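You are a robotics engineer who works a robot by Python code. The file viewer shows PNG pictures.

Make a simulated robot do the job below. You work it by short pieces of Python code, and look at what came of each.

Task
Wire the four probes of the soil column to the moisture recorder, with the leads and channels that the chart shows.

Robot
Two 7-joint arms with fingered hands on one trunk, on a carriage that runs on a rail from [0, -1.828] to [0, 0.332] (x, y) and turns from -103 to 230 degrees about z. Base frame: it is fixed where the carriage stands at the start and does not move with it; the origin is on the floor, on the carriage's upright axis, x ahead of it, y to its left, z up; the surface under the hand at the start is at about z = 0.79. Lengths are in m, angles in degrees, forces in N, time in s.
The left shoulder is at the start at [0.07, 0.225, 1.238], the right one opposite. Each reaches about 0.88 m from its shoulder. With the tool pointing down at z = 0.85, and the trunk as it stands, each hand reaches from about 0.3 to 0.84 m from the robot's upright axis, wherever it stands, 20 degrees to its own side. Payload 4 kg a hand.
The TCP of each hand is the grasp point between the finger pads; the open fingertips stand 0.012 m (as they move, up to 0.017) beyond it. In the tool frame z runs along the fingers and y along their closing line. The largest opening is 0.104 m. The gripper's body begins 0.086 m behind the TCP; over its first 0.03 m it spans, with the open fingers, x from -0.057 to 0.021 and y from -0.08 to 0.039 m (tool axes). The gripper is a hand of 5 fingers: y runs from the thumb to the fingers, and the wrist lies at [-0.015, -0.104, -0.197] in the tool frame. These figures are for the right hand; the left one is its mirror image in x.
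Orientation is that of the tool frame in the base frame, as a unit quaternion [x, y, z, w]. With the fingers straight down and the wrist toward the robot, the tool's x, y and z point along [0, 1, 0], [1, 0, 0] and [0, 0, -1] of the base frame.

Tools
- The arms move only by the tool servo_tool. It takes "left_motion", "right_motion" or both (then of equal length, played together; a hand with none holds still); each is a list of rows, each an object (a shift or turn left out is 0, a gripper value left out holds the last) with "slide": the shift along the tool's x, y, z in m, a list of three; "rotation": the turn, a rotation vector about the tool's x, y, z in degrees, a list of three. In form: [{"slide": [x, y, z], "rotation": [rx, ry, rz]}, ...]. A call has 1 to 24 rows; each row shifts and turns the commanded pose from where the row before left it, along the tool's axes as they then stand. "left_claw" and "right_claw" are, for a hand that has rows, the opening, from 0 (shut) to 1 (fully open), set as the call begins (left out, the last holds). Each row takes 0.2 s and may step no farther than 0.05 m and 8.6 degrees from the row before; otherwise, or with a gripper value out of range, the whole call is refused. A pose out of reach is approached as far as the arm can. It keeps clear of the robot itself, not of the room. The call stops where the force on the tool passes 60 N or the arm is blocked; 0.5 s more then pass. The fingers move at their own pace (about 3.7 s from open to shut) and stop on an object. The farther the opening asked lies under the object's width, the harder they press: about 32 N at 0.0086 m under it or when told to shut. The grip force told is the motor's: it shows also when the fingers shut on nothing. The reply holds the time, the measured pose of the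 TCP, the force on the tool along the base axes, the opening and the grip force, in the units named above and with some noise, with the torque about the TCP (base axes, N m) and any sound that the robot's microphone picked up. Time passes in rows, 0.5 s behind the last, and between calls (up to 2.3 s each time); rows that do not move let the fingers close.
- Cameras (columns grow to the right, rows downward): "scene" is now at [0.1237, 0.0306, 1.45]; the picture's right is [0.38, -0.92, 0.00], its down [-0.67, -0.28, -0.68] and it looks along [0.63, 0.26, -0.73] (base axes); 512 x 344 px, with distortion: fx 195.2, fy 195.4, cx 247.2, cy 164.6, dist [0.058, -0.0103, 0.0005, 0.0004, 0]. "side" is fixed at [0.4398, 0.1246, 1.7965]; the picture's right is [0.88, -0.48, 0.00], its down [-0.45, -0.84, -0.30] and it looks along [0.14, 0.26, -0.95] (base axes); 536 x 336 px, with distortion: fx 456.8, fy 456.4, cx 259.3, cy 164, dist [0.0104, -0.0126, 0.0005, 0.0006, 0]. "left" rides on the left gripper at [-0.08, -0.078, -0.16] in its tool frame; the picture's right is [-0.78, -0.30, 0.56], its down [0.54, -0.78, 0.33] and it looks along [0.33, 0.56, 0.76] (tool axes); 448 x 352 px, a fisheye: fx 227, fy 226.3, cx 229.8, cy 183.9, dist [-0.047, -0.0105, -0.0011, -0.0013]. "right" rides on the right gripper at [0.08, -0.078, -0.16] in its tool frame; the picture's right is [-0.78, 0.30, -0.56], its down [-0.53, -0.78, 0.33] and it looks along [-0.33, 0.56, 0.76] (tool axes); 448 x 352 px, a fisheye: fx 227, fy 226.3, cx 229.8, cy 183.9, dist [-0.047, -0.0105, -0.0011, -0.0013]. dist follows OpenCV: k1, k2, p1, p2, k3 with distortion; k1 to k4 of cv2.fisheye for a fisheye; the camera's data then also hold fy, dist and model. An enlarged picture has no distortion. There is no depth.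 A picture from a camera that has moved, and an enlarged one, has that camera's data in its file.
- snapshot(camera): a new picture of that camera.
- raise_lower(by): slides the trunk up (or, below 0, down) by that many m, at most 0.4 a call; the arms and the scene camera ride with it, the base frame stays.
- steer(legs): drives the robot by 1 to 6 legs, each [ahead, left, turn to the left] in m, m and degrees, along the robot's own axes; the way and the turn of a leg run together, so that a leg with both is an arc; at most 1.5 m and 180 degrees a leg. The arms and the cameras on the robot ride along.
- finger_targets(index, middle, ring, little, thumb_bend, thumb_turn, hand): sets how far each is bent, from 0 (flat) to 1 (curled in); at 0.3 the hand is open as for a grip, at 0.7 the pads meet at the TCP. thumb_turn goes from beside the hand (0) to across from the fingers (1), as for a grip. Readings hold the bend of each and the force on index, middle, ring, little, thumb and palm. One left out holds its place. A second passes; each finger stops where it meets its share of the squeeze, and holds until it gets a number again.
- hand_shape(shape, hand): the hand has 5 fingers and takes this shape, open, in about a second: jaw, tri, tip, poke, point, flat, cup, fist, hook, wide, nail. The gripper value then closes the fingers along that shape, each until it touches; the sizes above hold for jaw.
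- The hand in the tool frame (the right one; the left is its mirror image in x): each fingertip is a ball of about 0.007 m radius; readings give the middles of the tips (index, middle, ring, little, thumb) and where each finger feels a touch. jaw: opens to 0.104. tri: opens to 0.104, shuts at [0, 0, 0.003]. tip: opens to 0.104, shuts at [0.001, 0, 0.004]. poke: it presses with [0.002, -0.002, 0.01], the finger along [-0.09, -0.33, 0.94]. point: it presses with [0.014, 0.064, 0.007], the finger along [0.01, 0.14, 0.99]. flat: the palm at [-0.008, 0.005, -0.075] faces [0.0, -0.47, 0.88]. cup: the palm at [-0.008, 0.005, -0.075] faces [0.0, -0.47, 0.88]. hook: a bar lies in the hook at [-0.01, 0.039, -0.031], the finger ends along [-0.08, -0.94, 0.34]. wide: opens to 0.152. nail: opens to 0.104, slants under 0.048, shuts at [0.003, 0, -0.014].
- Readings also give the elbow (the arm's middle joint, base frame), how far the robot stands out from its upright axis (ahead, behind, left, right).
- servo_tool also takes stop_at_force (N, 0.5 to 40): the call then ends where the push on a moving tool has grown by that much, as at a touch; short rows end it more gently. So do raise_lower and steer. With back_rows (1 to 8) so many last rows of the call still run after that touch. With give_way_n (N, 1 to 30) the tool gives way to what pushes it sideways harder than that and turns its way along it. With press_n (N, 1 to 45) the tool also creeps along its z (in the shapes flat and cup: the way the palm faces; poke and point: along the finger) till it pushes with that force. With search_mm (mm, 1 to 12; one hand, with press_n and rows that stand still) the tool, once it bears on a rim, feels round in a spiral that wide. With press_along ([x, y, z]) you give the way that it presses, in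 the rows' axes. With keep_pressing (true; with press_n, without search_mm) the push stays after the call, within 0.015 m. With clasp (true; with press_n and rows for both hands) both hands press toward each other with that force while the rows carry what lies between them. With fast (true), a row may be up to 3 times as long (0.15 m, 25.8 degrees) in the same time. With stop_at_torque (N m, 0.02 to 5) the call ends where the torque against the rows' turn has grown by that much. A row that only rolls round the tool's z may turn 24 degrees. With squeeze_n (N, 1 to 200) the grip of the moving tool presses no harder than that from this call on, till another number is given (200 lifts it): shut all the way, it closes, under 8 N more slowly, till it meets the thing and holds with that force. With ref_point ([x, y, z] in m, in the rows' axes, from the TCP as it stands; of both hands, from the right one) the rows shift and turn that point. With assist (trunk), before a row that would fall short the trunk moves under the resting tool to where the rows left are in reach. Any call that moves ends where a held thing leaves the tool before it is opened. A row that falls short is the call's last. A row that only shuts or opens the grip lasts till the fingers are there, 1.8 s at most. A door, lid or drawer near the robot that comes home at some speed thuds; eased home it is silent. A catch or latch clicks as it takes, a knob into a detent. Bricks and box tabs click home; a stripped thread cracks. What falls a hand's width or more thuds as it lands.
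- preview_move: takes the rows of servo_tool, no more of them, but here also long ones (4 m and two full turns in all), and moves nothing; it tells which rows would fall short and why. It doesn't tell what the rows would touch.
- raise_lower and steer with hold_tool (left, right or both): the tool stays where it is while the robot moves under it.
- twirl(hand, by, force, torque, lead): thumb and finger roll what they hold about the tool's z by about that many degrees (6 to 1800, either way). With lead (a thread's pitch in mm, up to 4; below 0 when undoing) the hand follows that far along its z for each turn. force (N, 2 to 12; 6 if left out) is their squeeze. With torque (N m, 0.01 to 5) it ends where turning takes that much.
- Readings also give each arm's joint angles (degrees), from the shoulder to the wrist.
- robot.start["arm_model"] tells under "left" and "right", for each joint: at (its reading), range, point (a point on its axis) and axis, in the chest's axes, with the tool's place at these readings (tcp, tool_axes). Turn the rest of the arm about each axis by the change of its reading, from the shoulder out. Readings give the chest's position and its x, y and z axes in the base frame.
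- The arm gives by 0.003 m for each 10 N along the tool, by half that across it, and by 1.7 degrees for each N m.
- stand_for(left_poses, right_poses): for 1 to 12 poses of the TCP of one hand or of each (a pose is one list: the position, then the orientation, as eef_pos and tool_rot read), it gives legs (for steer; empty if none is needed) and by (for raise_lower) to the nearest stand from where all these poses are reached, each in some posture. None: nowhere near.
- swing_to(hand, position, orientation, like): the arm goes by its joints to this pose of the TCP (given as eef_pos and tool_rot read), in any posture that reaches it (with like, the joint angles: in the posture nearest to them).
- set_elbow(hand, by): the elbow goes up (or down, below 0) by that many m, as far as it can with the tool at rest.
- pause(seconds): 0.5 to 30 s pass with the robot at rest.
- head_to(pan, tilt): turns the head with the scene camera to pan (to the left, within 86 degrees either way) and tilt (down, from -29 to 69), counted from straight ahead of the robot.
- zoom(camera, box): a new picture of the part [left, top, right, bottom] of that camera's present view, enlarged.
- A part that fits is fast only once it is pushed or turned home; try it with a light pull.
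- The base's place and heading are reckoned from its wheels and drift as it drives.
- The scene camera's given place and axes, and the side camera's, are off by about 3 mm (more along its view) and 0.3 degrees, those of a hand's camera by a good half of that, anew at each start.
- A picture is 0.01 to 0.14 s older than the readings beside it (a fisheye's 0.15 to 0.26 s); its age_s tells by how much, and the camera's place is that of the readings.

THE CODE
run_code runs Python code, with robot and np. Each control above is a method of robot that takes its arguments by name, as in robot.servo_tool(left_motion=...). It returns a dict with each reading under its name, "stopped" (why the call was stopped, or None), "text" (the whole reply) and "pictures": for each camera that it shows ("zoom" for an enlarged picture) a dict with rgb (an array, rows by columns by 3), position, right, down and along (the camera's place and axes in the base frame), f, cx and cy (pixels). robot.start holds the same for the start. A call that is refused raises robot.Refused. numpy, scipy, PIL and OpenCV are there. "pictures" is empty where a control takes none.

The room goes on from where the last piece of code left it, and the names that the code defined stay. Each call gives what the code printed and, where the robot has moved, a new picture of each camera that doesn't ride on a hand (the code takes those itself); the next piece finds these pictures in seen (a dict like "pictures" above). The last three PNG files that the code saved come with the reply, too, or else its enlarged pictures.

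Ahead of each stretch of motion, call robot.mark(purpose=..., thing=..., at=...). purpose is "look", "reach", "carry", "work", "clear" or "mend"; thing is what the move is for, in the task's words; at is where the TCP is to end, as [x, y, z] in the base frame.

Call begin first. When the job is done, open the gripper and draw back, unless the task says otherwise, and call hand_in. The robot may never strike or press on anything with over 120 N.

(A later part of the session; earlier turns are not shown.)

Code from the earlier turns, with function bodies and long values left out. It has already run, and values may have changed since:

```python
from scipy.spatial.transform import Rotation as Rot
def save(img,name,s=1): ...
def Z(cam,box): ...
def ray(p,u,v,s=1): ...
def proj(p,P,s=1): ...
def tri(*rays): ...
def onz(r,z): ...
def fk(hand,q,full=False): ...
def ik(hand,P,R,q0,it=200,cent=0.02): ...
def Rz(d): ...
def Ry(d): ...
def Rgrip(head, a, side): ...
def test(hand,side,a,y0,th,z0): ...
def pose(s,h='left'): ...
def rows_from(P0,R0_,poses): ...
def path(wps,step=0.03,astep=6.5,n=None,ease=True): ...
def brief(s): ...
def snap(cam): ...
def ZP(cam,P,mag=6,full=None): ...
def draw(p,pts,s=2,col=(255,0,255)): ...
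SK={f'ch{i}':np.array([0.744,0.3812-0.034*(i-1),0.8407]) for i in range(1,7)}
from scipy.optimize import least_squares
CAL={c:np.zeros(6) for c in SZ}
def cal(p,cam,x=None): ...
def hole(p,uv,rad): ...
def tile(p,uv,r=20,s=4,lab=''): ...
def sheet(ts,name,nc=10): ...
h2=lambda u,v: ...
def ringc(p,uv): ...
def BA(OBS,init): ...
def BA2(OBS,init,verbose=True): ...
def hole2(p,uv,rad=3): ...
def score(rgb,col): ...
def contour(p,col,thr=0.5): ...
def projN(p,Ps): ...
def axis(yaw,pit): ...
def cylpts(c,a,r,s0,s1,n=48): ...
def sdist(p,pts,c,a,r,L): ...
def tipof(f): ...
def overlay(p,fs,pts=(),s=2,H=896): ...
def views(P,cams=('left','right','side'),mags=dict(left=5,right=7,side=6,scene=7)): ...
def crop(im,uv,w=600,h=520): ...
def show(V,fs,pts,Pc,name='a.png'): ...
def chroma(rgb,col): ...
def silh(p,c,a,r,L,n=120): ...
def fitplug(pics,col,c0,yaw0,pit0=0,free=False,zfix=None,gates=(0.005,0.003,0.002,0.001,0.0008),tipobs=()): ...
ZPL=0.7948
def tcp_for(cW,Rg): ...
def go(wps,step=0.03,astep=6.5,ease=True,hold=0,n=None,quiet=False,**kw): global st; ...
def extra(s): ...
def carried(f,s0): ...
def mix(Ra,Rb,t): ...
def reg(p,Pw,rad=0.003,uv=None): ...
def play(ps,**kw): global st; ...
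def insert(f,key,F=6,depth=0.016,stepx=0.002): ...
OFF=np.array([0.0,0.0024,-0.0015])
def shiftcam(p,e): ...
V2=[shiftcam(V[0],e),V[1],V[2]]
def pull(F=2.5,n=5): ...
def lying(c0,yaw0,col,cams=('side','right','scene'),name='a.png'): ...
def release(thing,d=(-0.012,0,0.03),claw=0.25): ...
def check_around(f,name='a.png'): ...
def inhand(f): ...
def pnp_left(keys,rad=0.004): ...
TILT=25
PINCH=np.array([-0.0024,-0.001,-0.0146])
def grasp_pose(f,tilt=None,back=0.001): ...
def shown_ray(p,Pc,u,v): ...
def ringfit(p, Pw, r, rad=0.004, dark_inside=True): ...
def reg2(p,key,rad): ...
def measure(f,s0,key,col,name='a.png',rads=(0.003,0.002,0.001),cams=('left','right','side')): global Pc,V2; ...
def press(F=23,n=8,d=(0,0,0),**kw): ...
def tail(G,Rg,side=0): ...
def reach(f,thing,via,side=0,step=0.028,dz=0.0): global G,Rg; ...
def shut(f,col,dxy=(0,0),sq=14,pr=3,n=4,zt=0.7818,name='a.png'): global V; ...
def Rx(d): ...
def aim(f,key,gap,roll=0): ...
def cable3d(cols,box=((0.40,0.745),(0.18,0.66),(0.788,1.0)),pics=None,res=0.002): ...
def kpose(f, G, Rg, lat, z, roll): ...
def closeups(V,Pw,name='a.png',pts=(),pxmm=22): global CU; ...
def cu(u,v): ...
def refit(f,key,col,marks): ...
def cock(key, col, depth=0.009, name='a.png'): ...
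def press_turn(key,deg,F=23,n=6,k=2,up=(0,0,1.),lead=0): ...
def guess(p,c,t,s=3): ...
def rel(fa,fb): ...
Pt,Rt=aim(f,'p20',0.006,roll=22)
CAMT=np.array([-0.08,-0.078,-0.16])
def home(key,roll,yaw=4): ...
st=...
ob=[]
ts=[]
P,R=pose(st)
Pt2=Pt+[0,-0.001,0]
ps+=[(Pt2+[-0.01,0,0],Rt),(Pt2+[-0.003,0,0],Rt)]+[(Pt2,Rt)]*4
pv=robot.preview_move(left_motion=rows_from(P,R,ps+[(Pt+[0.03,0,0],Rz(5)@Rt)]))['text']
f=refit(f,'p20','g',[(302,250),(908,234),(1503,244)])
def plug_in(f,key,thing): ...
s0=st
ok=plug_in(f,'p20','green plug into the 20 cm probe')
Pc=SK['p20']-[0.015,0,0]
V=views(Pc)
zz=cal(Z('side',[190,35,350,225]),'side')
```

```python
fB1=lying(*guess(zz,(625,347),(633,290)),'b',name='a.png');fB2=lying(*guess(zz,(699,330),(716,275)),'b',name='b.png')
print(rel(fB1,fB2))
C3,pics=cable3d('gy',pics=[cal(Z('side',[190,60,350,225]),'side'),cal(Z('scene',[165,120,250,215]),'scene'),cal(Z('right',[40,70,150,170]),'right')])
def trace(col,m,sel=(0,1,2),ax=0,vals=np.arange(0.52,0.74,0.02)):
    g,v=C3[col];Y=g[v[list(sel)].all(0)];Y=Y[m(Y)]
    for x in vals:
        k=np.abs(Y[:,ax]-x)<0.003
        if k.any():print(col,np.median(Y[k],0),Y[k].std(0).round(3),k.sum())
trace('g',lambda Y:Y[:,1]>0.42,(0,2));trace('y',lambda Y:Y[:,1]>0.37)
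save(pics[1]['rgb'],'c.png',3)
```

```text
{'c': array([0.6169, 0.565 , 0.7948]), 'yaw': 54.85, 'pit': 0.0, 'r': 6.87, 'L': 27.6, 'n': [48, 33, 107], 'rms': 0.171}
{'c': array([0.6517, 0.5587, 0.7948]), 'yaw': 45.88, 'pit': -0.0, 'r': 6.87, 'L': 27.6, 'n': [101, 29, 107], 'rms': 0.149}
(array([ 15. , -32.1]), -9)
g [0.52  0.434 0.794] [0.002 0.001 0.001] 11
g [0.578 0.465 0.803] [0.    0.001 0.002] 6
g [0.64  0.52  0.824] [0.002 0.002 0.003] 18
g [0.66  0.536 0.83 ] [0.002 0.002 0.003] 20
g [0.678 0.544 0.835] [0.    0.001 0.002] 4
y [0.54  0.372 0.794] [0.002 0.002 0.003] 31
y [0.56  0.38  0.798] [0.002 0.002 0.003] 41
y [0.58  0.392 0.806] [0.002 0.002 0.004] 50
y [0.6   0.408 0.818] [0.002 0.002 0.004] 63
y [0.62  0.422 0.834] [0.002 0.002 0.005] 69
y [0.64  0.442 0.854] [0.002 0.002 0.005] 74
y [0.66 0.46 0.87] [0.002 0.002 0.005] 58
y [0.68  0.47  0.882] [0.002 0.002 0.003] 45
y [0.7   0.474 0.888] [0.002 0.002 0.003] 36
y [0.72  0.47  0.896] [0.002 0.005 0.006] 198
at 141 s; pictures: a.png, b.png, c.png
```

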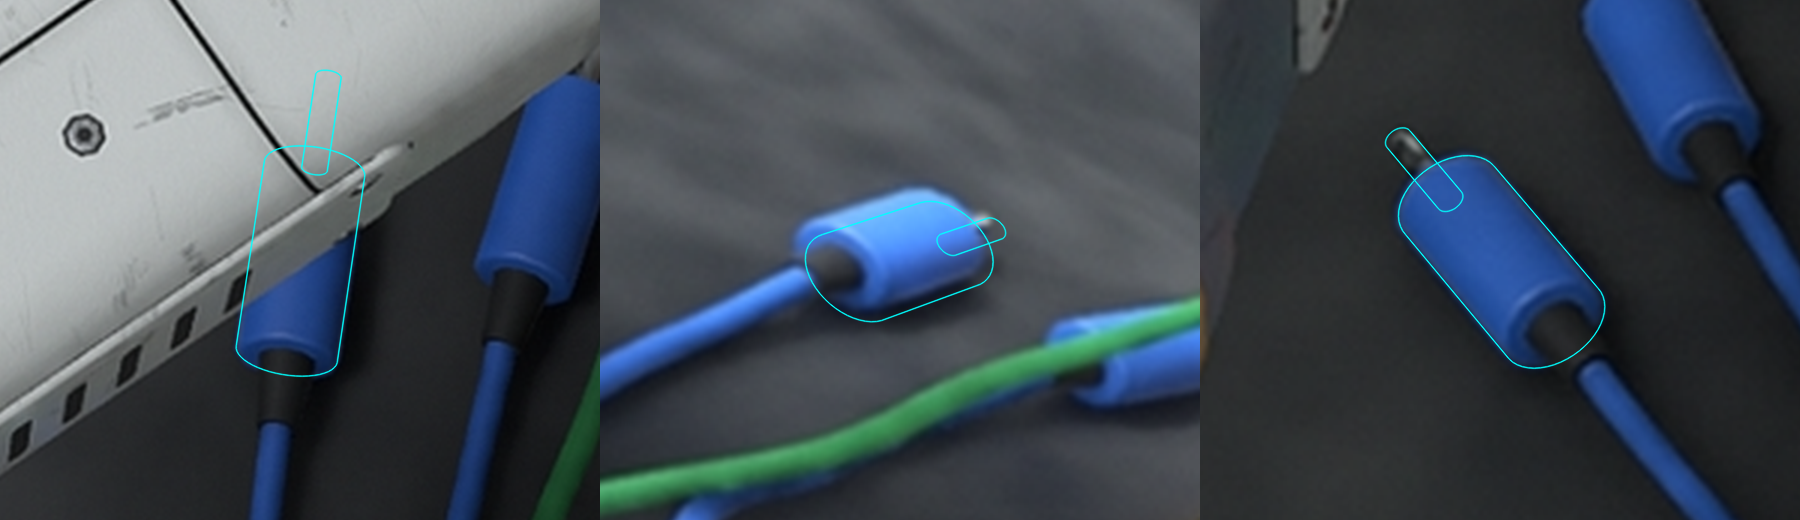

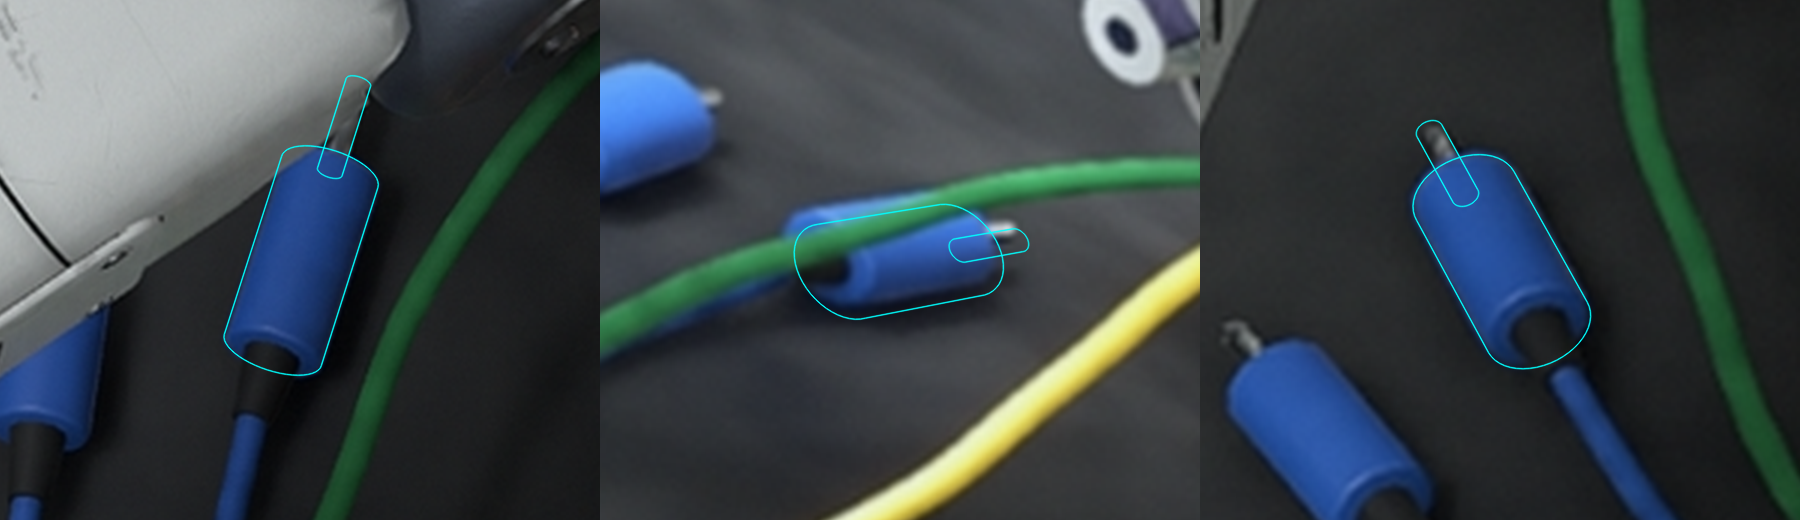

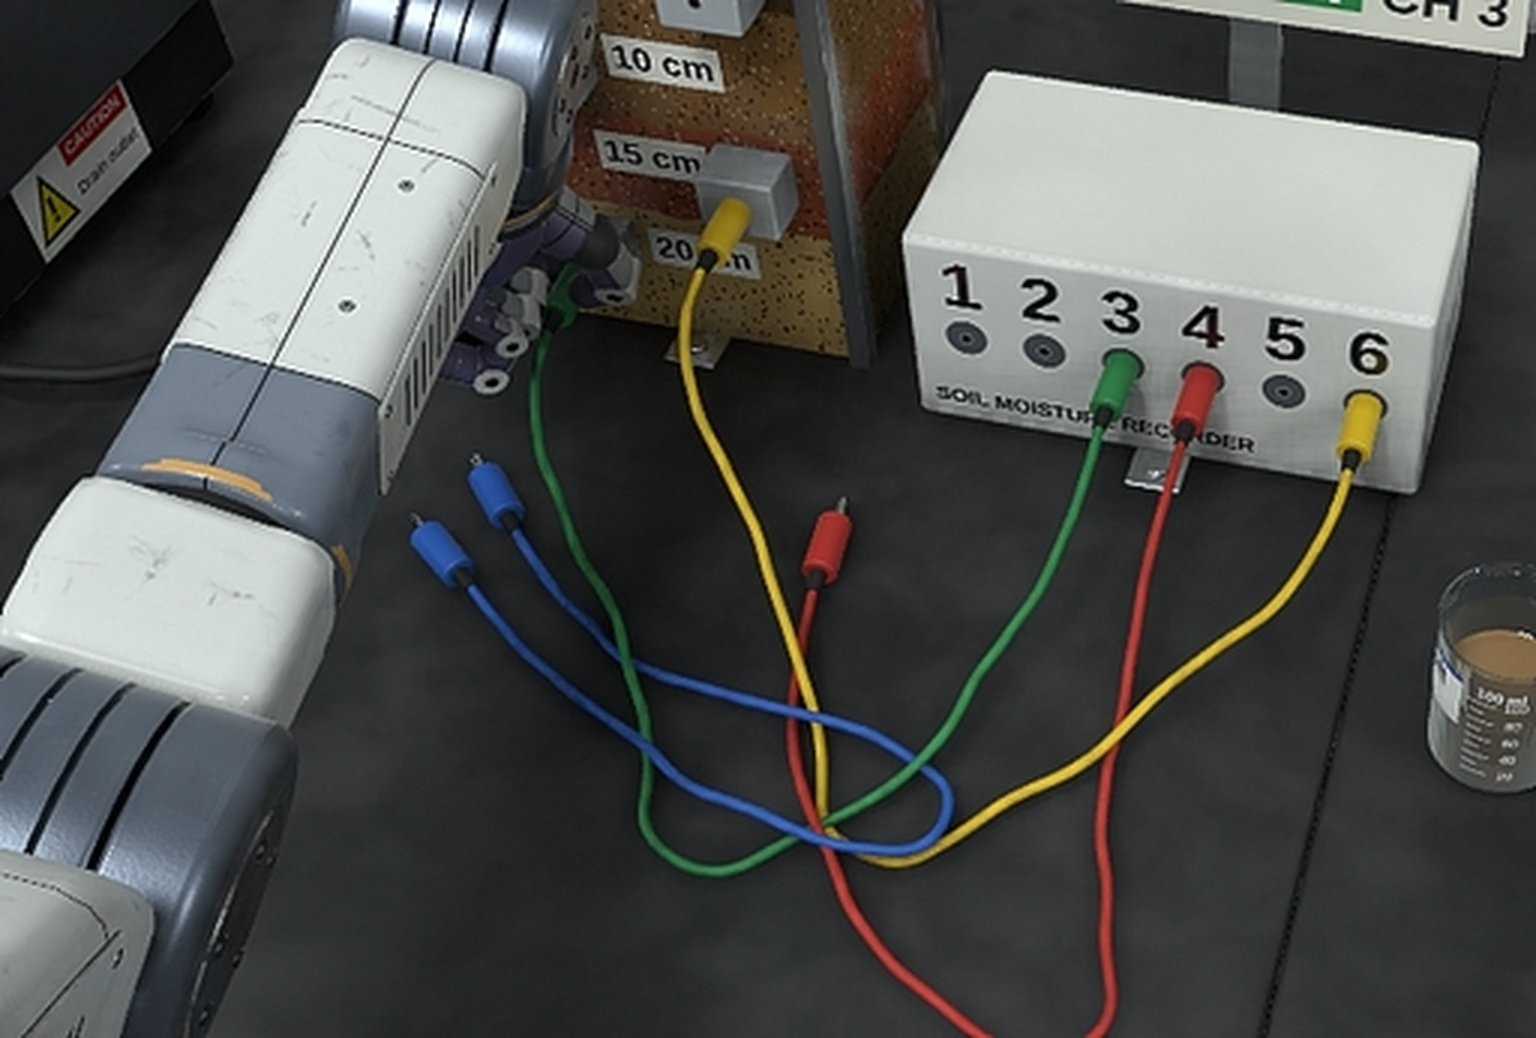

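```python
release('green plug in the 20 cm probe',d=(-0.02,0.01,0.025),claw=0.19)
fB1=lying(fB1['c'],fB1['yaw'],'b',cams=('side','scene'))
G,Rg=grasp_pose(fB1,back=0.003);P,R=pose(st);y=Rg[:,1];a=axis(fB1['yaw'],0)
Rr=Rot.from_rotvec(-a*np.radians(3)).as_matrix()@Rg;G=G+Rg@PINCH-Rr@PINCH+y*0.002
robot.mark(purpose='reach',thing='blue lead, first plug',at=G.tolist())
ps=path([(P,R),(np.array([0.655,0.575,0.845]),mix(R,Rr,0.4)),(G+y*0.018+[0,0,0.026],Rr)],step=0.02,astep=6,ease=False)
ps+=[(G+y*u+[0,0,z],Rr) for u,z in ((0.009,0.02),(0.001,0.017),(0,0.011),(0,0.006),(0,0.003),(0,0.0015))];print(len(ps),max((p+r@CAMT)[0] for p,r in ps))
pv=robot.preview_move(left_motion=rows_from(P,R,ps))['text'];print(pv)
if pv.startswith('every'):
    play(ps);print('err',((pose(st)[0]-G)*1e3).round(1))
    V=check_around(fB1)
    save(np.hstack([draw(ZP('left',fB1['c'],2.5),[]),draw(ZP('right',fB1['c']+[0,0,0.03],6),[])]),'b.png')
```

```text
t 143.7 stopped None pos [0.7129, 0.5576, 0.8532] F [0.5, 0.1, -0.5] T [0.01, 0.04, 0.0] w 0.0191 grip 0.0 ff [0.0, 0.1, 0.0, 0.1, 0.0, 0.1]
   tips [-0.0025, 0.0171, -0.013] [-0.0026, -0.0182, -0.0156] q [35.7, 30.5, 1.0, 61.8, 7.4, -83.3, 101.8] elbow [0.3124, 0.4751, 1.0121] chest [0.0004, 0.1203, 1.2397]
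    ["left joints allow a turn about the tool's z of: [80.0, -40.0]"]
{'c': array([0.6167, 0.5647, 0.7948]), 'yaw': 54.8, 'pit': 0.0, 'r': 6.87, 'L': 27.6, 'n': [109, 107], 'rms': 0.128}
15 0.7127228550389986
every row is in reach
left fingertips at the last pose, as now bent (base frame): [[0.6, 0.571, 0.795], [0.601, 0.539, 0.822], [0.593, 0.523, 0.823], [0.586, 0.511, 0.824], [0.627, 0.549, 0.798]]
t 147.0 stopped None pos [0.6164, 0.5608, 0.7865] F [-1.2, -1.1, 5.7] T [-0.15, -0.09, -0.05] w 0.0194 grip 0.0 ff [0.1, 0.1, 0.0, 0.1, 5.6, 0.0]
   tips [-0.0025, 0.0171, -0.013] [-0.0029, -0.0174, -0.0154] q [34.5, 20.0, -2.4, 53.4, -20.7, -103.4, 148.4] elbow [0.3187, 0.4158, 0.99] chest [-0.0009, 0.1195, 1.2402]
    ['left_touch: [-, -, -, -, [-0.0007, -0.0311, -0.0119]]', "left joints allow a turn about the tool's z of: [180.0, -50.0]"]
err [ 0.9 -3.6  4.5]
at 147 s; pictures: scene, side, a.png, b.png
```

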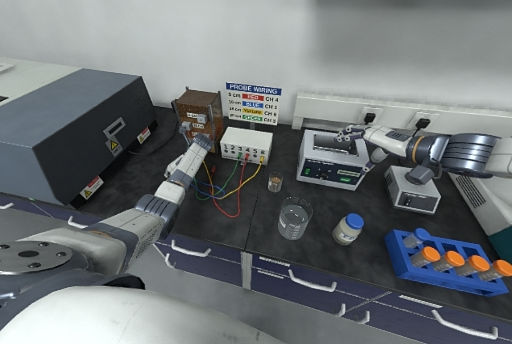

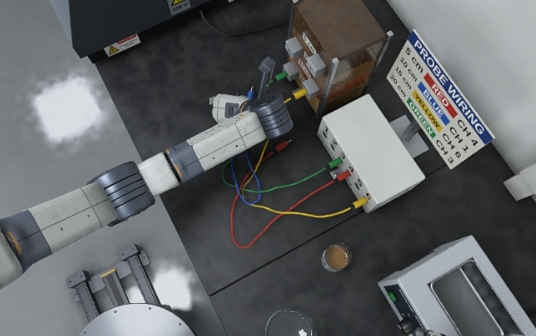

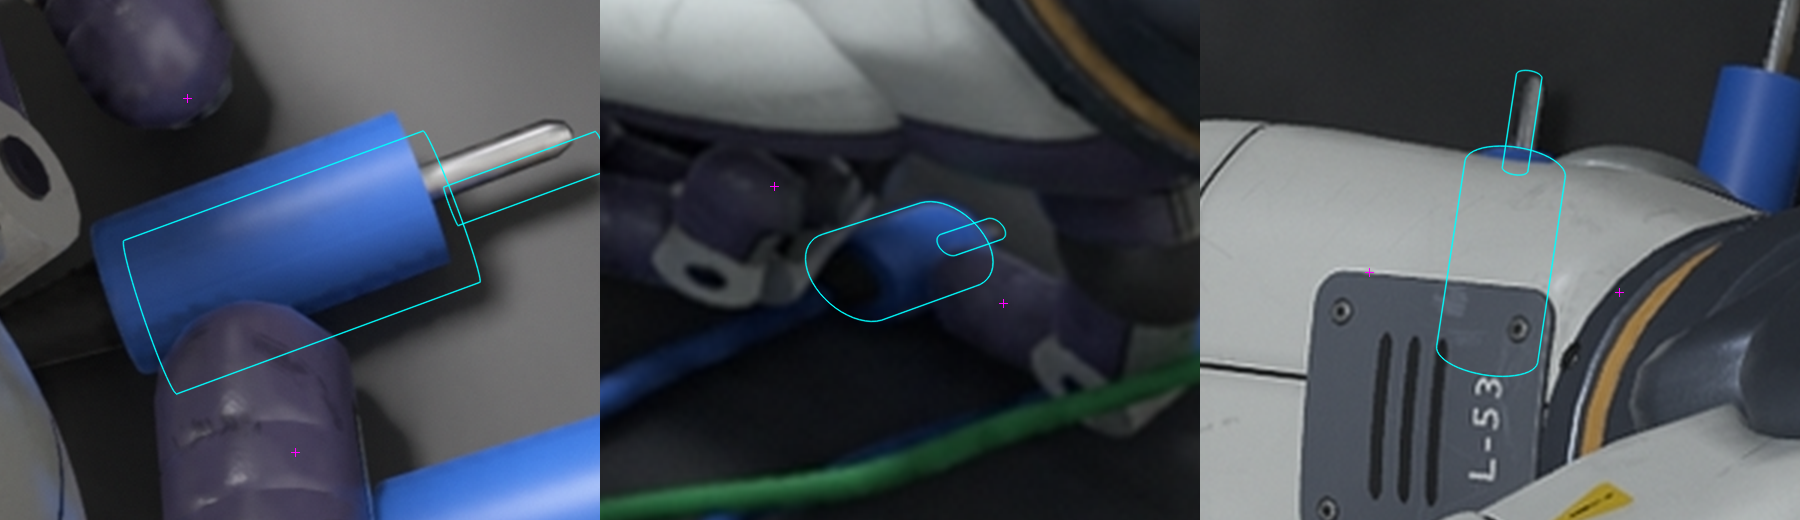

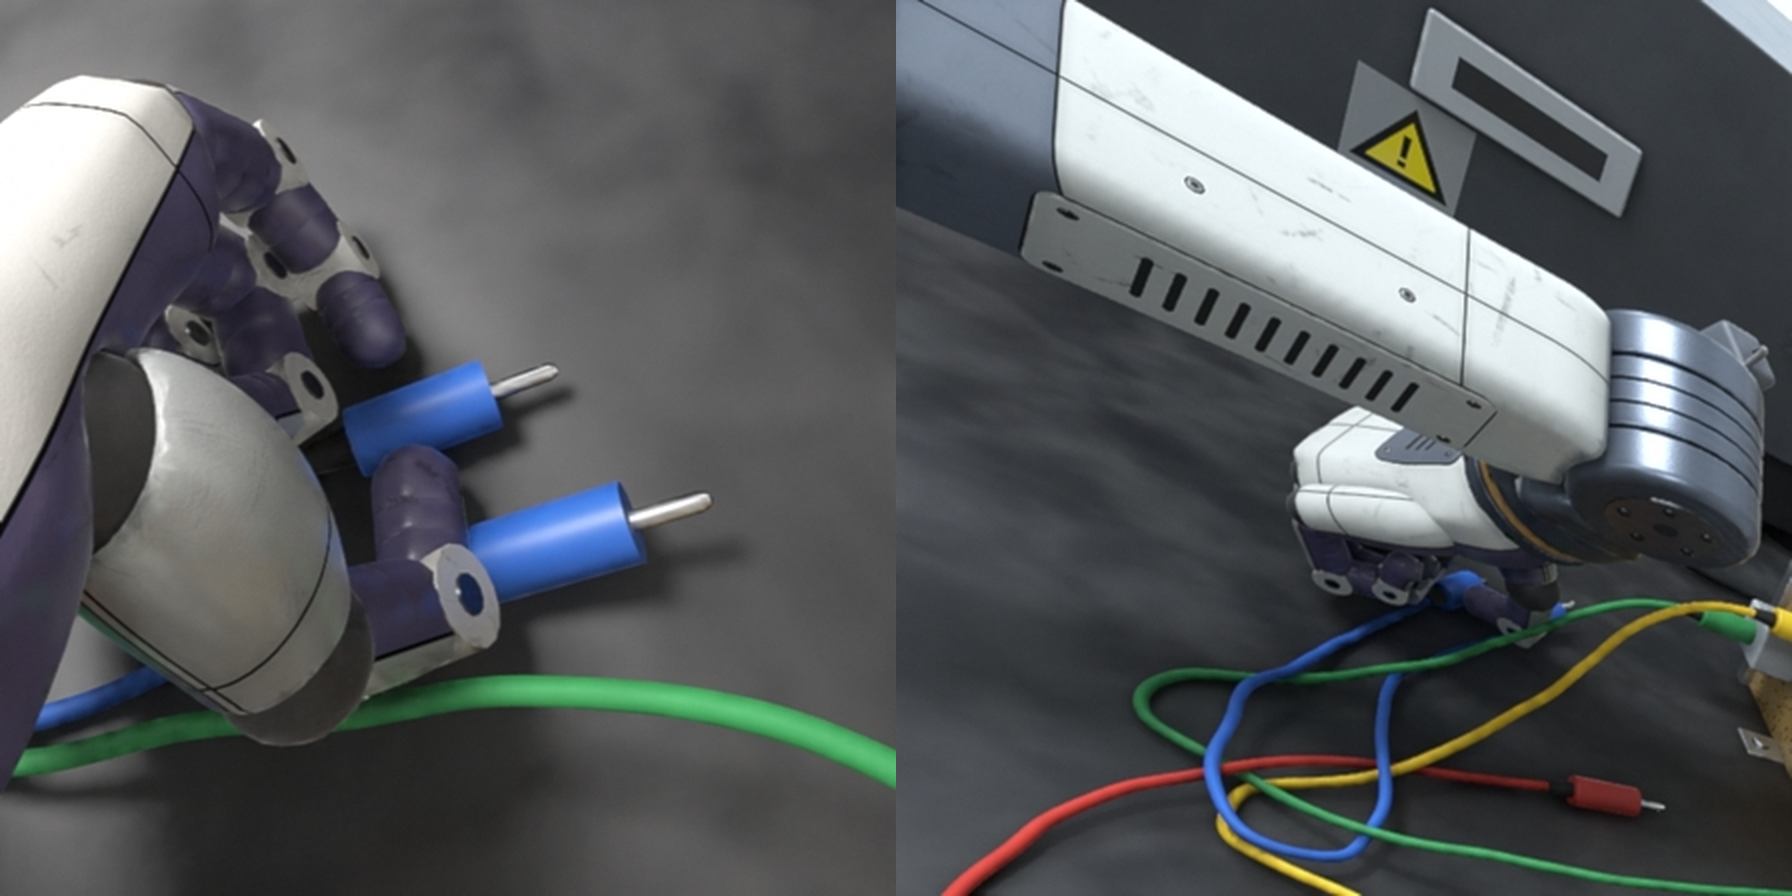

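```python
P,R=pose(st)
play([(P+y*u+a*w+[0,0,z],mix(R,Rg,t)) for u,w,z,t in ((0.001,0,0.003,0),(0.005,0,0.003,0),(0.010,0.0005,0.0025,0.2),(0.014,0.001,0.001,0.5),(0.013,0.001,-0.0005,0.7),(0.013,0.001,-0.0005,0.7))])
V=views(fB1['c']+y*0.01);g=fitplug(V[:1],'b',fB1['c']+y*0.012,fB1['yaw']+3,zfix=ZPL);print(g);show(V,[g],[],g['c'],'b.png')
```

```text
t 148.6 stopped None pos [0.6061, 0.5709, 0.7863] F [-1.6, -1.5, 5.8] T [-0.13, -0.2, -0.08] w 0.0194 grip 0.1 ff [0.1, 0.1, 0.0, 0.0, 5.7, 0.0]
   tips [-0.0025, 0.0171, -0.013] [-0.0036, -0.0179, -0.015] q [33.8, 20.8, -2.7, 53.4, -21.2, -104.5, 146.8] elbow [0.3174, 0.4193, 0.9886] chest [-0.0009, 0.1195, 1.2401]
    ['left_touch: [-, -, -, -, [-0.0002, -0.0398, -0.0124]]', "left joints allow a turn about the tool's z of: [170.0, -50.0]"]
{'c': array([0.6027, 0.5712, 0.7948]), 'yaw': 60.27, 'pit': 0.0, 'r': 6.87, 'L': 27.6, 'n': [100], 'rms': 0.148}
at 149 s; pictures: scene, side, b.png
```

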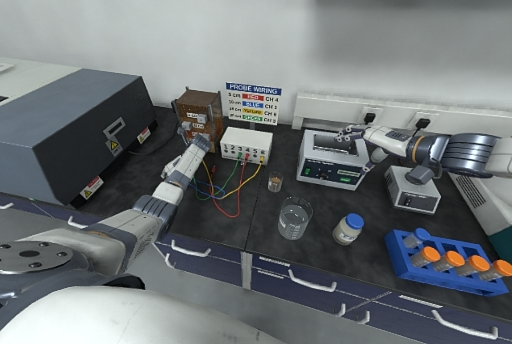

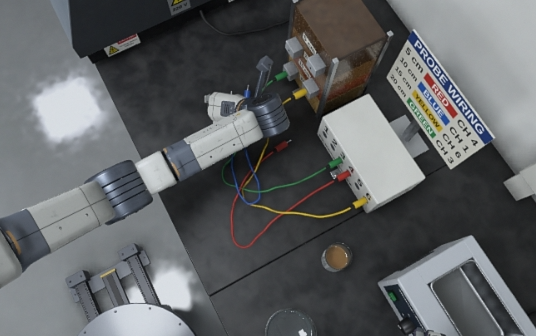

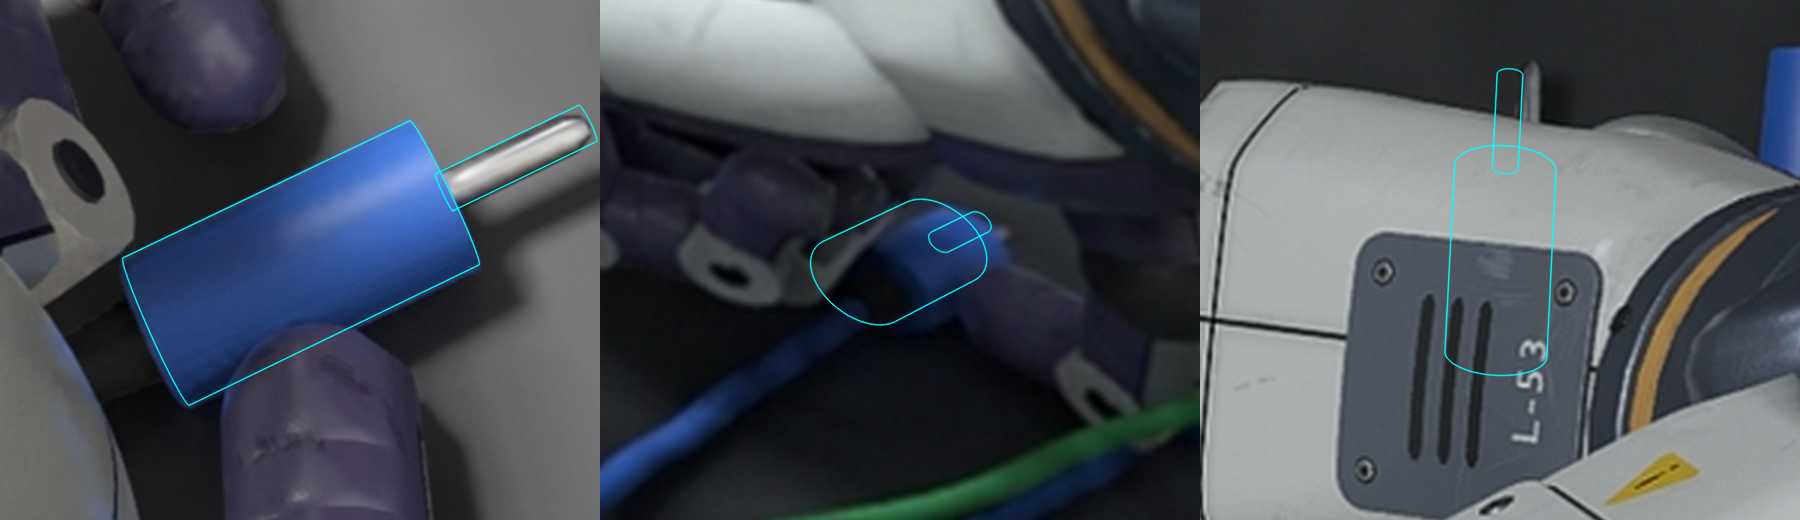

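```python
P,R=pose(st);R2=Rgrip(59,TILT,-1)
play([(P+y*u+a*w+[0,0,z],mix(R,R2,t)) for u,w,z,t in ((0.002,0,0.003,0.2),(0.006,0,0.003,0.6),(0.009,0,0.0015,1),(0.008,0,-0.0005,1),(0.008,0,-0.0005,1))])
V=views(g['c']+y*0.006);g=fitplug(V[:1],'b',g['c']+y*0.007,g['yaw']+2,zfix=ZPL);print(g);show(V,[g],[],g['c'],'b.png')
if pose(st)[0][2]<0.7852:
    f=shut(g,'b',pr=4.5,n=5,zt=0.7828)
```

```text
t 149.7 stopped None pos [0.5989, 0.5758, 0.7852] F [-1.3, -0.5, 2.7] T [0.0, 0.02, -0.03] w 0.0194 grip 0.0 ff [2.6, 0.1, 0.0, 0.0, 0.7, 0.0]
   tips [-0.0025, 0.0171, -0.013] [-0.0014, -0.0168, -0.016] q [36.1, 20.3, -2.0, 48.9, -22.4, -105.7, 150.4] elbow [0.3224, 0.4164, 0.9937] chest [-0.0007, 0.12, 1.2401]
    ['left_touch: [[0.0019, 0.0184, -0.007], -, -, -, [0.0033, -0.0182, -0.008]]', "left joints allow a turn about the tool's z of: [180.0, -40.0]"]
{'c': array([0.596 , 0.5758, 0.7948]), 'yaw': 62.64, 'pit': 0.0, 'r': 6.87, 'L': 27.6, 'n': [91], 'rms': 0.152}
at 150 s; pictures: scene, side, b.png
```

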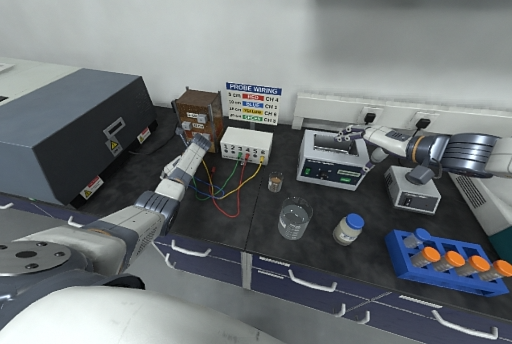

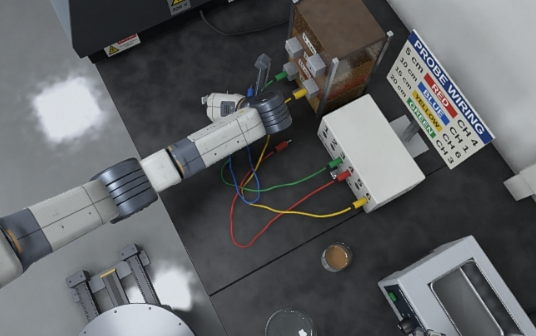

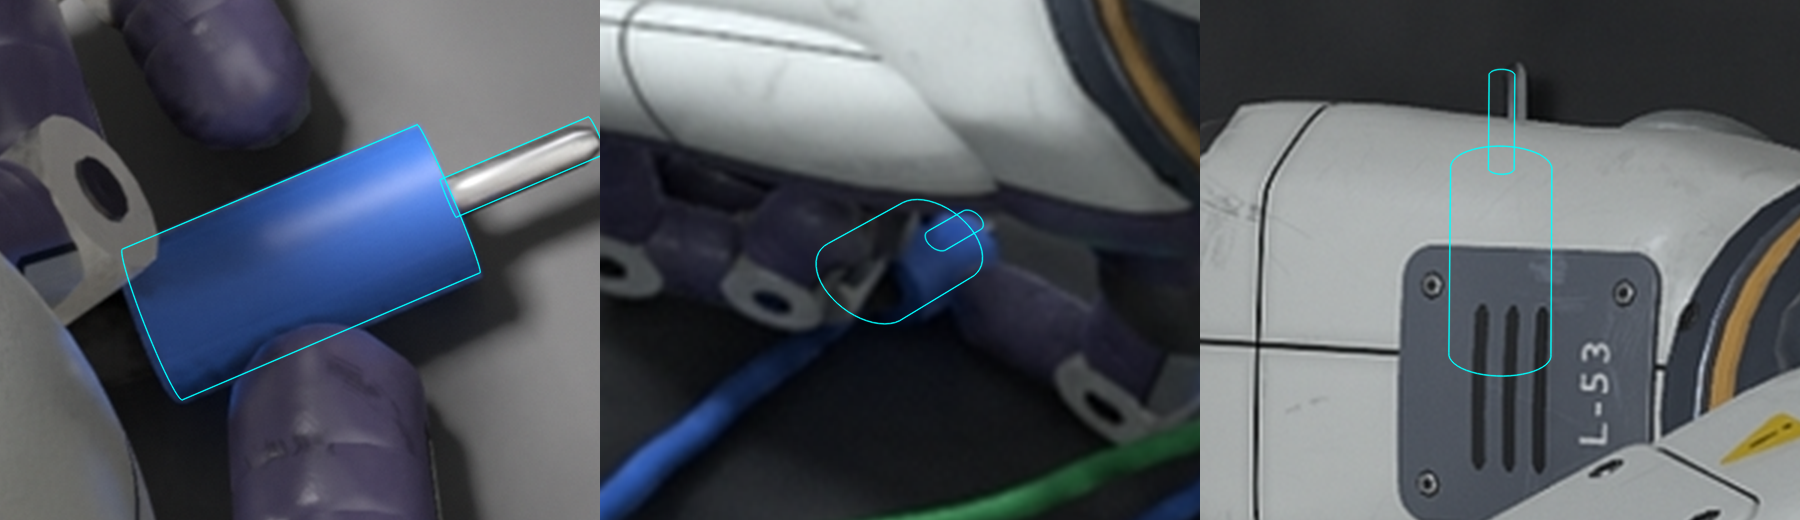

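```python
f=shut(g,'b',pr=4.5,n=5,zt=0.7835)
```

```text
t 152.1 stopped None pos [0.5996, 0.576, 0.7834] F [-0.4, -0.3, 5.9] T [-0.05, 0.06, 0.05] w 0.009 grip 13.8 ff [16.0, 0.1, 0.1, 0.1, 13.3, 0.1]
   tips [-0.0039, 0.01, -0.0144] [-0.0035, -0.0128, -0.0158] q [36.2, 20.2, -2.0, 48.5, -22.5, -105.5, 150.7] elbow [0.3227, 0.4138, 0.9961] chest [-0.0008, 0.1197, 1.2401]
    ['left_touch: [[-0.0031, 0.007, -0.0128], -, -, -, [-0.0032, -0.0086, -0.0152]]', "left joints allow a turn about the tool's z of: [180.0, -40.0]"]
{'c': array([0.5948, 0.5754, 0.7948]), 'yaw': 59.54, 'pit': -0.0, 'r': 6.87, 'L': 27.6, 'n': [84, 6, 0], 'rms': 0.16}
plug - pinch mm [-4.5  0.4 -2.3]
at 152 s; pictures: scene, side, a.png
```

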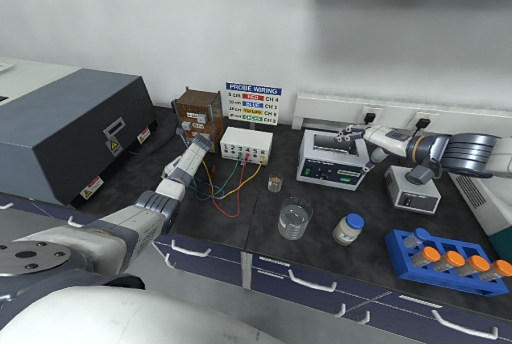

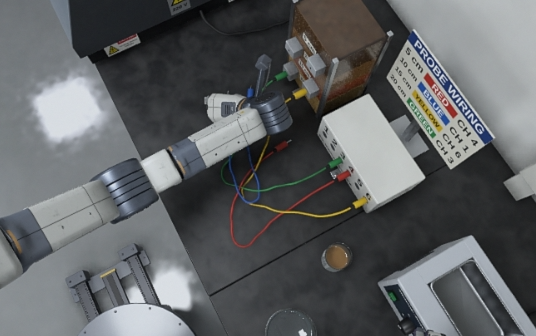

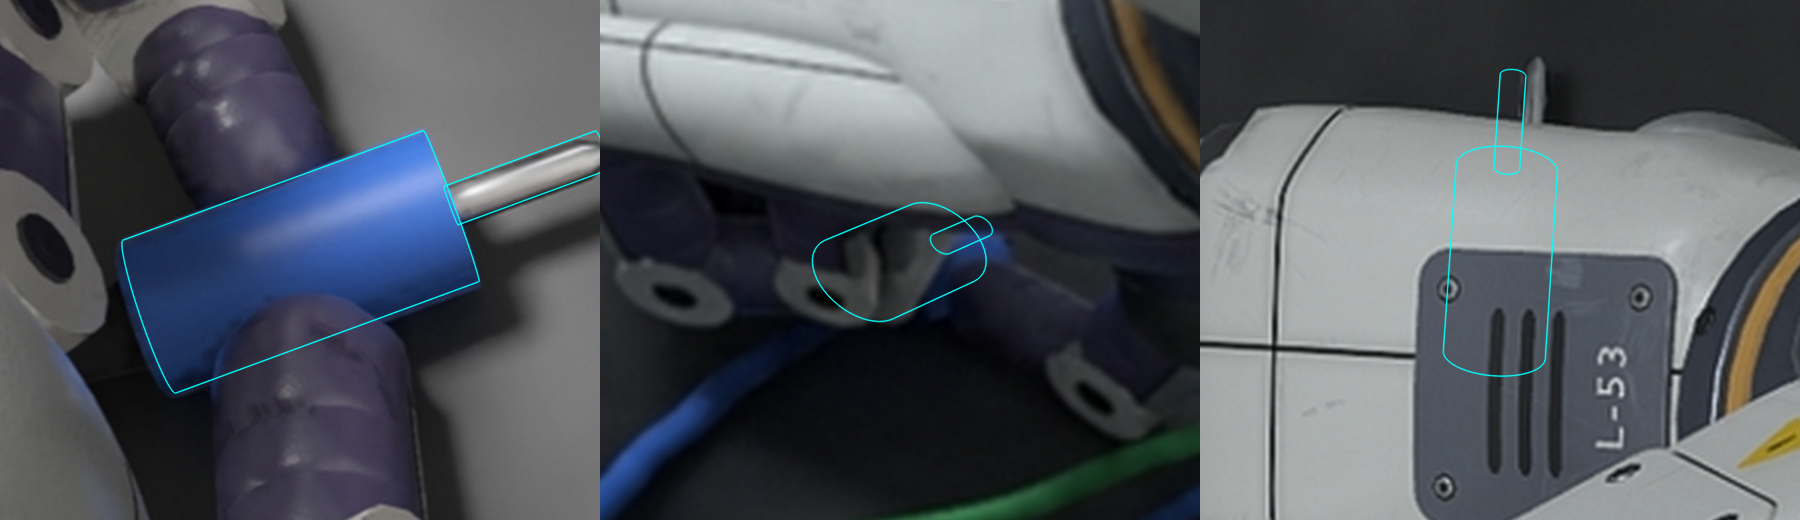

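```python
def nominal(f,along=0.0013):
    P,R=pose(st);m=P+OFF+R@(np.array(st['left_fingertips'][0])+st['left_fingertips'][4])/2
    return dict(f,c=m+axis(f['yaw'],0)*along+[0,0,-0.0017],pit=1.0)
f=nominal(f);s0=st;P,R=pose(st);Pt,Rt=aim(f,'ch1',0.006,roll=10)
robot.mark(purpose='carry',thing='blue lead to channel 1',at=Pt.tolist())
ps=[(P+[0,0,0.005],R),(P+[-0.001,0.001,0.014],R)]
ps+=path([ps[-1],(np.array([0.615,0.555,0.875]),mix(R,Rt,0.3)),(np.array([0.65,0.465,0.908]),mix(R,Rt,0.65)),(np.array([0.678,0.385,0.875]),mix(R,Rt,0.93)),(Pt+[-0.018,0,0.006],Rt)],step=0.022,astep=6,ease=False)
ps+=[(Pt+[-0.009,0,0.001],Rt),(Pt+[-0.003,0,0],Rt)]+[(Pt,Rt)]*4;print(len(ps),max((p+r@CAMT)[0] for p,r in ps))
pv=robot.preview_move(left_motion=rows_from(P,R,ps))['text'];print(pv)
if pv.startswith('every'):
    play(ps)
    if not st['stopped']:
        f=measure(f,s0,'ch1','b',rads=(0.004,0.003,0.001));inhand(f);closeups(V2,SK['ch1']-[0.008,0,0],'b.png',pts=[tipof(f),SK['ch1']])
save(Z('side',[190,65,350,225])['rgb'],'c.png',3)
```

```text
23 0.7200889393566715
every row is in reach
left fingertips at the last pose, as now bent (base frame): [[0.711, 0.391, 0.836], [0.682, 0.385, 0.874], [0.664, 0.382, 0.873], [0.65, 0.382, 0.873], [0.709, 0.368, 0.841]]
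t 156.8 stopped None pos [0.7134, 0.3783, 0.8246] F [0.2, -0.8, -0.1] T [-0.01, 0.05, 0.01] w 0.0089 grip 6.3 ff [5.6, 0.1, 0.1, 0.0, 5.2, 0.0]
   tips [-0.0039, 0.0113, -0.0141] [-0.0039, -0.0126, -0.0161] q [33.4, 16.8, -15.8, 70.4, -10.2, -88.2, 115.1] elbow [0.3139, 0.3944, 0.9768] chest [-0.0004, 0.1206, 1.2398]
    ['left_touch: [[-0.0037, 0.0057, -0.013], -, -, -, [-0.0033, -0.0083, -0.0139]]', "left joints allow a turn about the tool's z of: [230.0, -90.0]"]
reg mm [-0.41 -0.73] 0.81
reg mm [-1.28 -1.49] 0.91
reg mm [ 0.21 -0.28] 0.36
{'c': array([0.7107, 0.3829, 0.8366]), 'yaw': -0.48, 'pit': 4.13, 'r': 6.87, 'L': 27.6, 'n': [89, 35, 21], 'rms': 0.108} tip-hole mm [-8.93  2.38  0.47]
plug - pinch mm [-0.   0.2 -1.8]
at 157 s; pictures: scene, side, a.png, b.png, c.png
```

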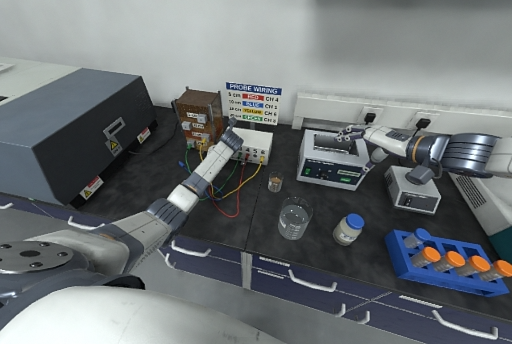

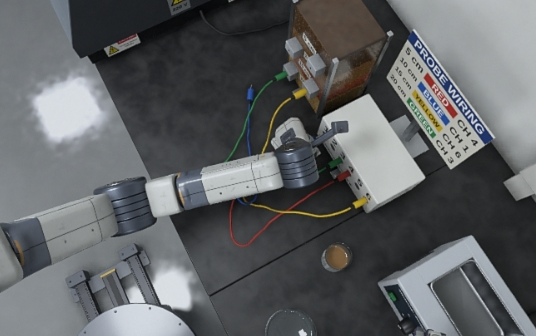

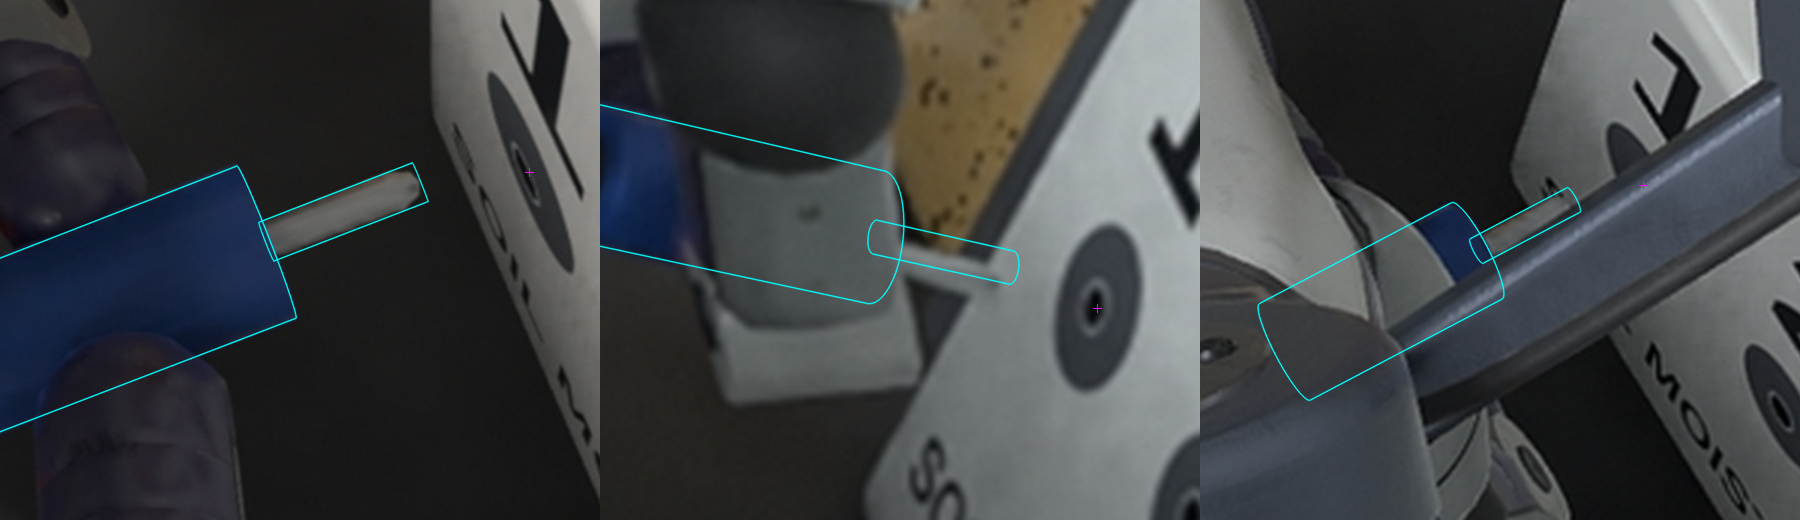

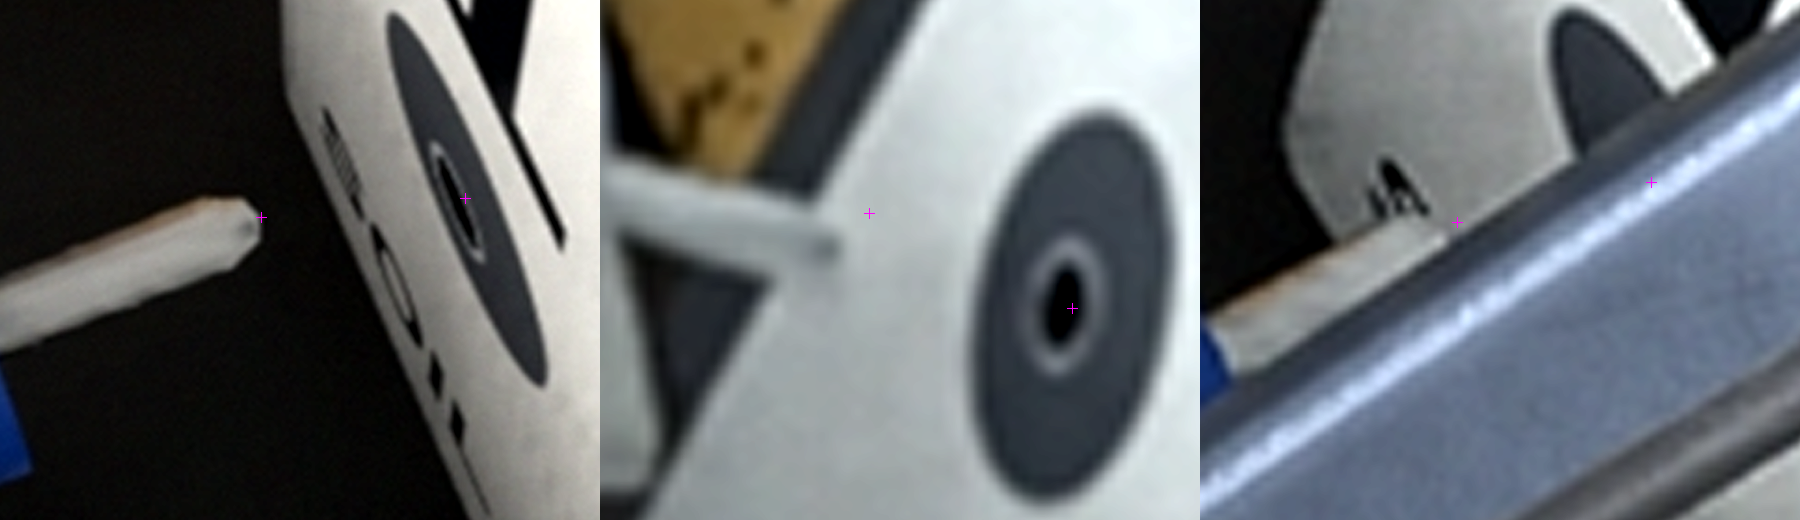

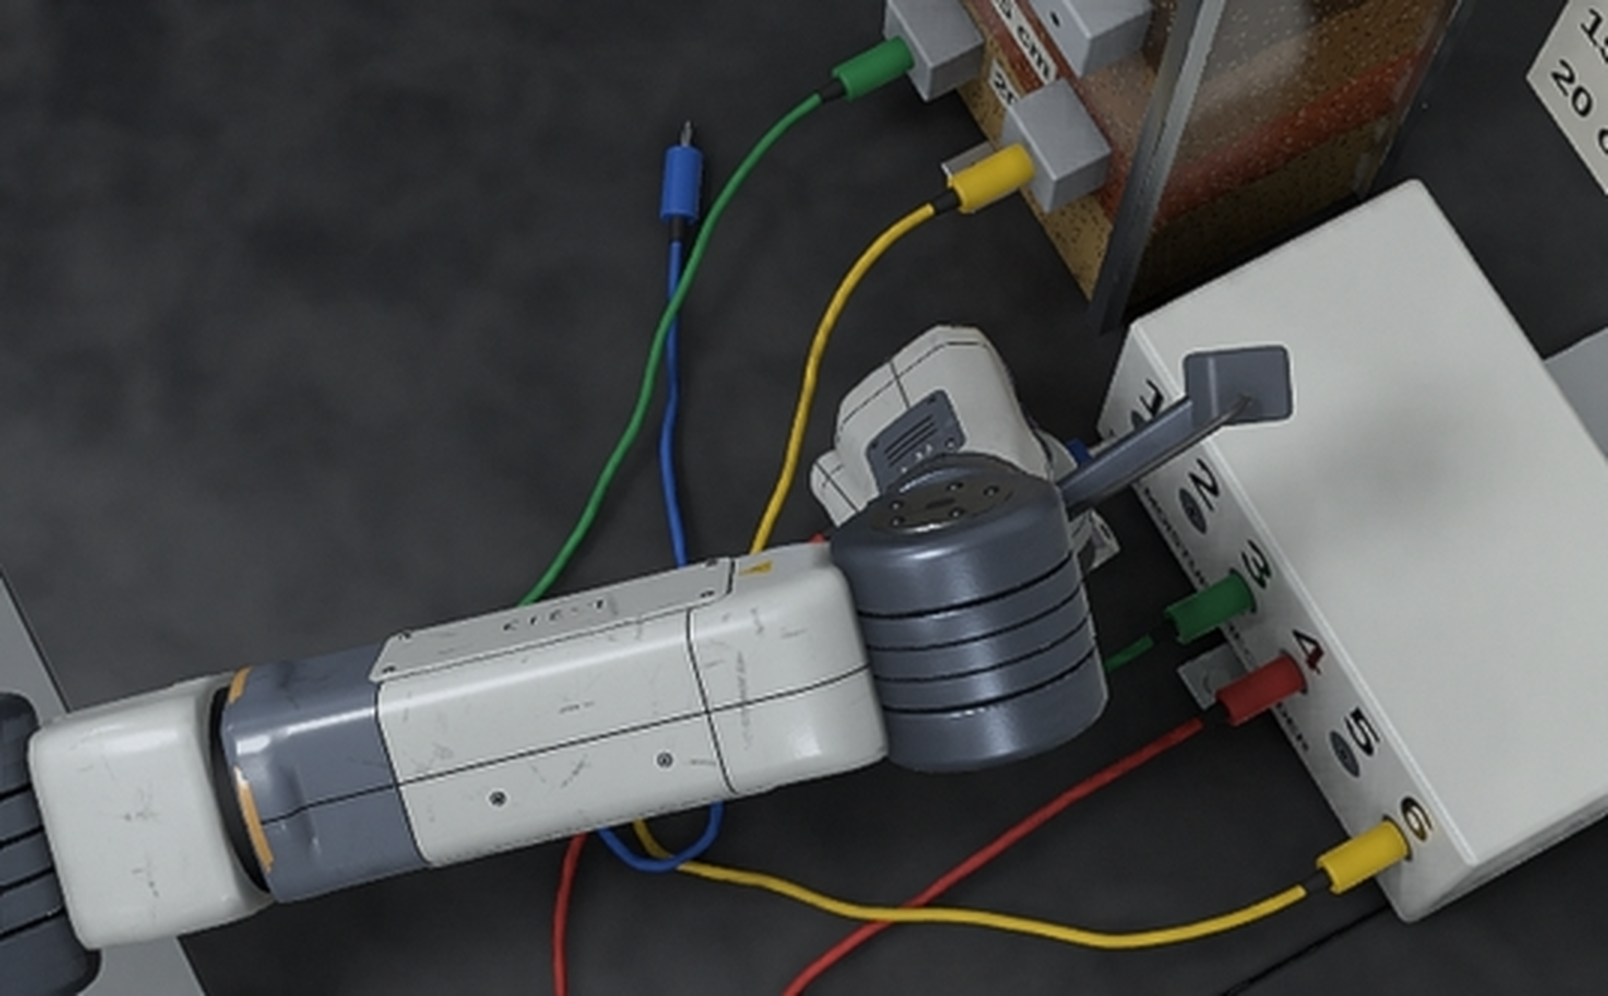

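```python
f=refit(f,'ch1','b',[(259,221),(848,247)])
```

```text
tip-hole (marks) [-8.8   2.87 -1.94] [np.float64(0.04), np.float64(0.04)]
{'c': array([0.7108, 0.3831, 0.8359]), 'yaw': 0.16, 'pit': 0.54, 'r': 6.87, 'L': 27.6, 'n': [87, 33, 20], 'rms': 0.13} [-8.78  2.88 -1.92]
plug - pinch mm [ 0.1  0.4 -2.4]
at 157 s; pictures: a.png
```

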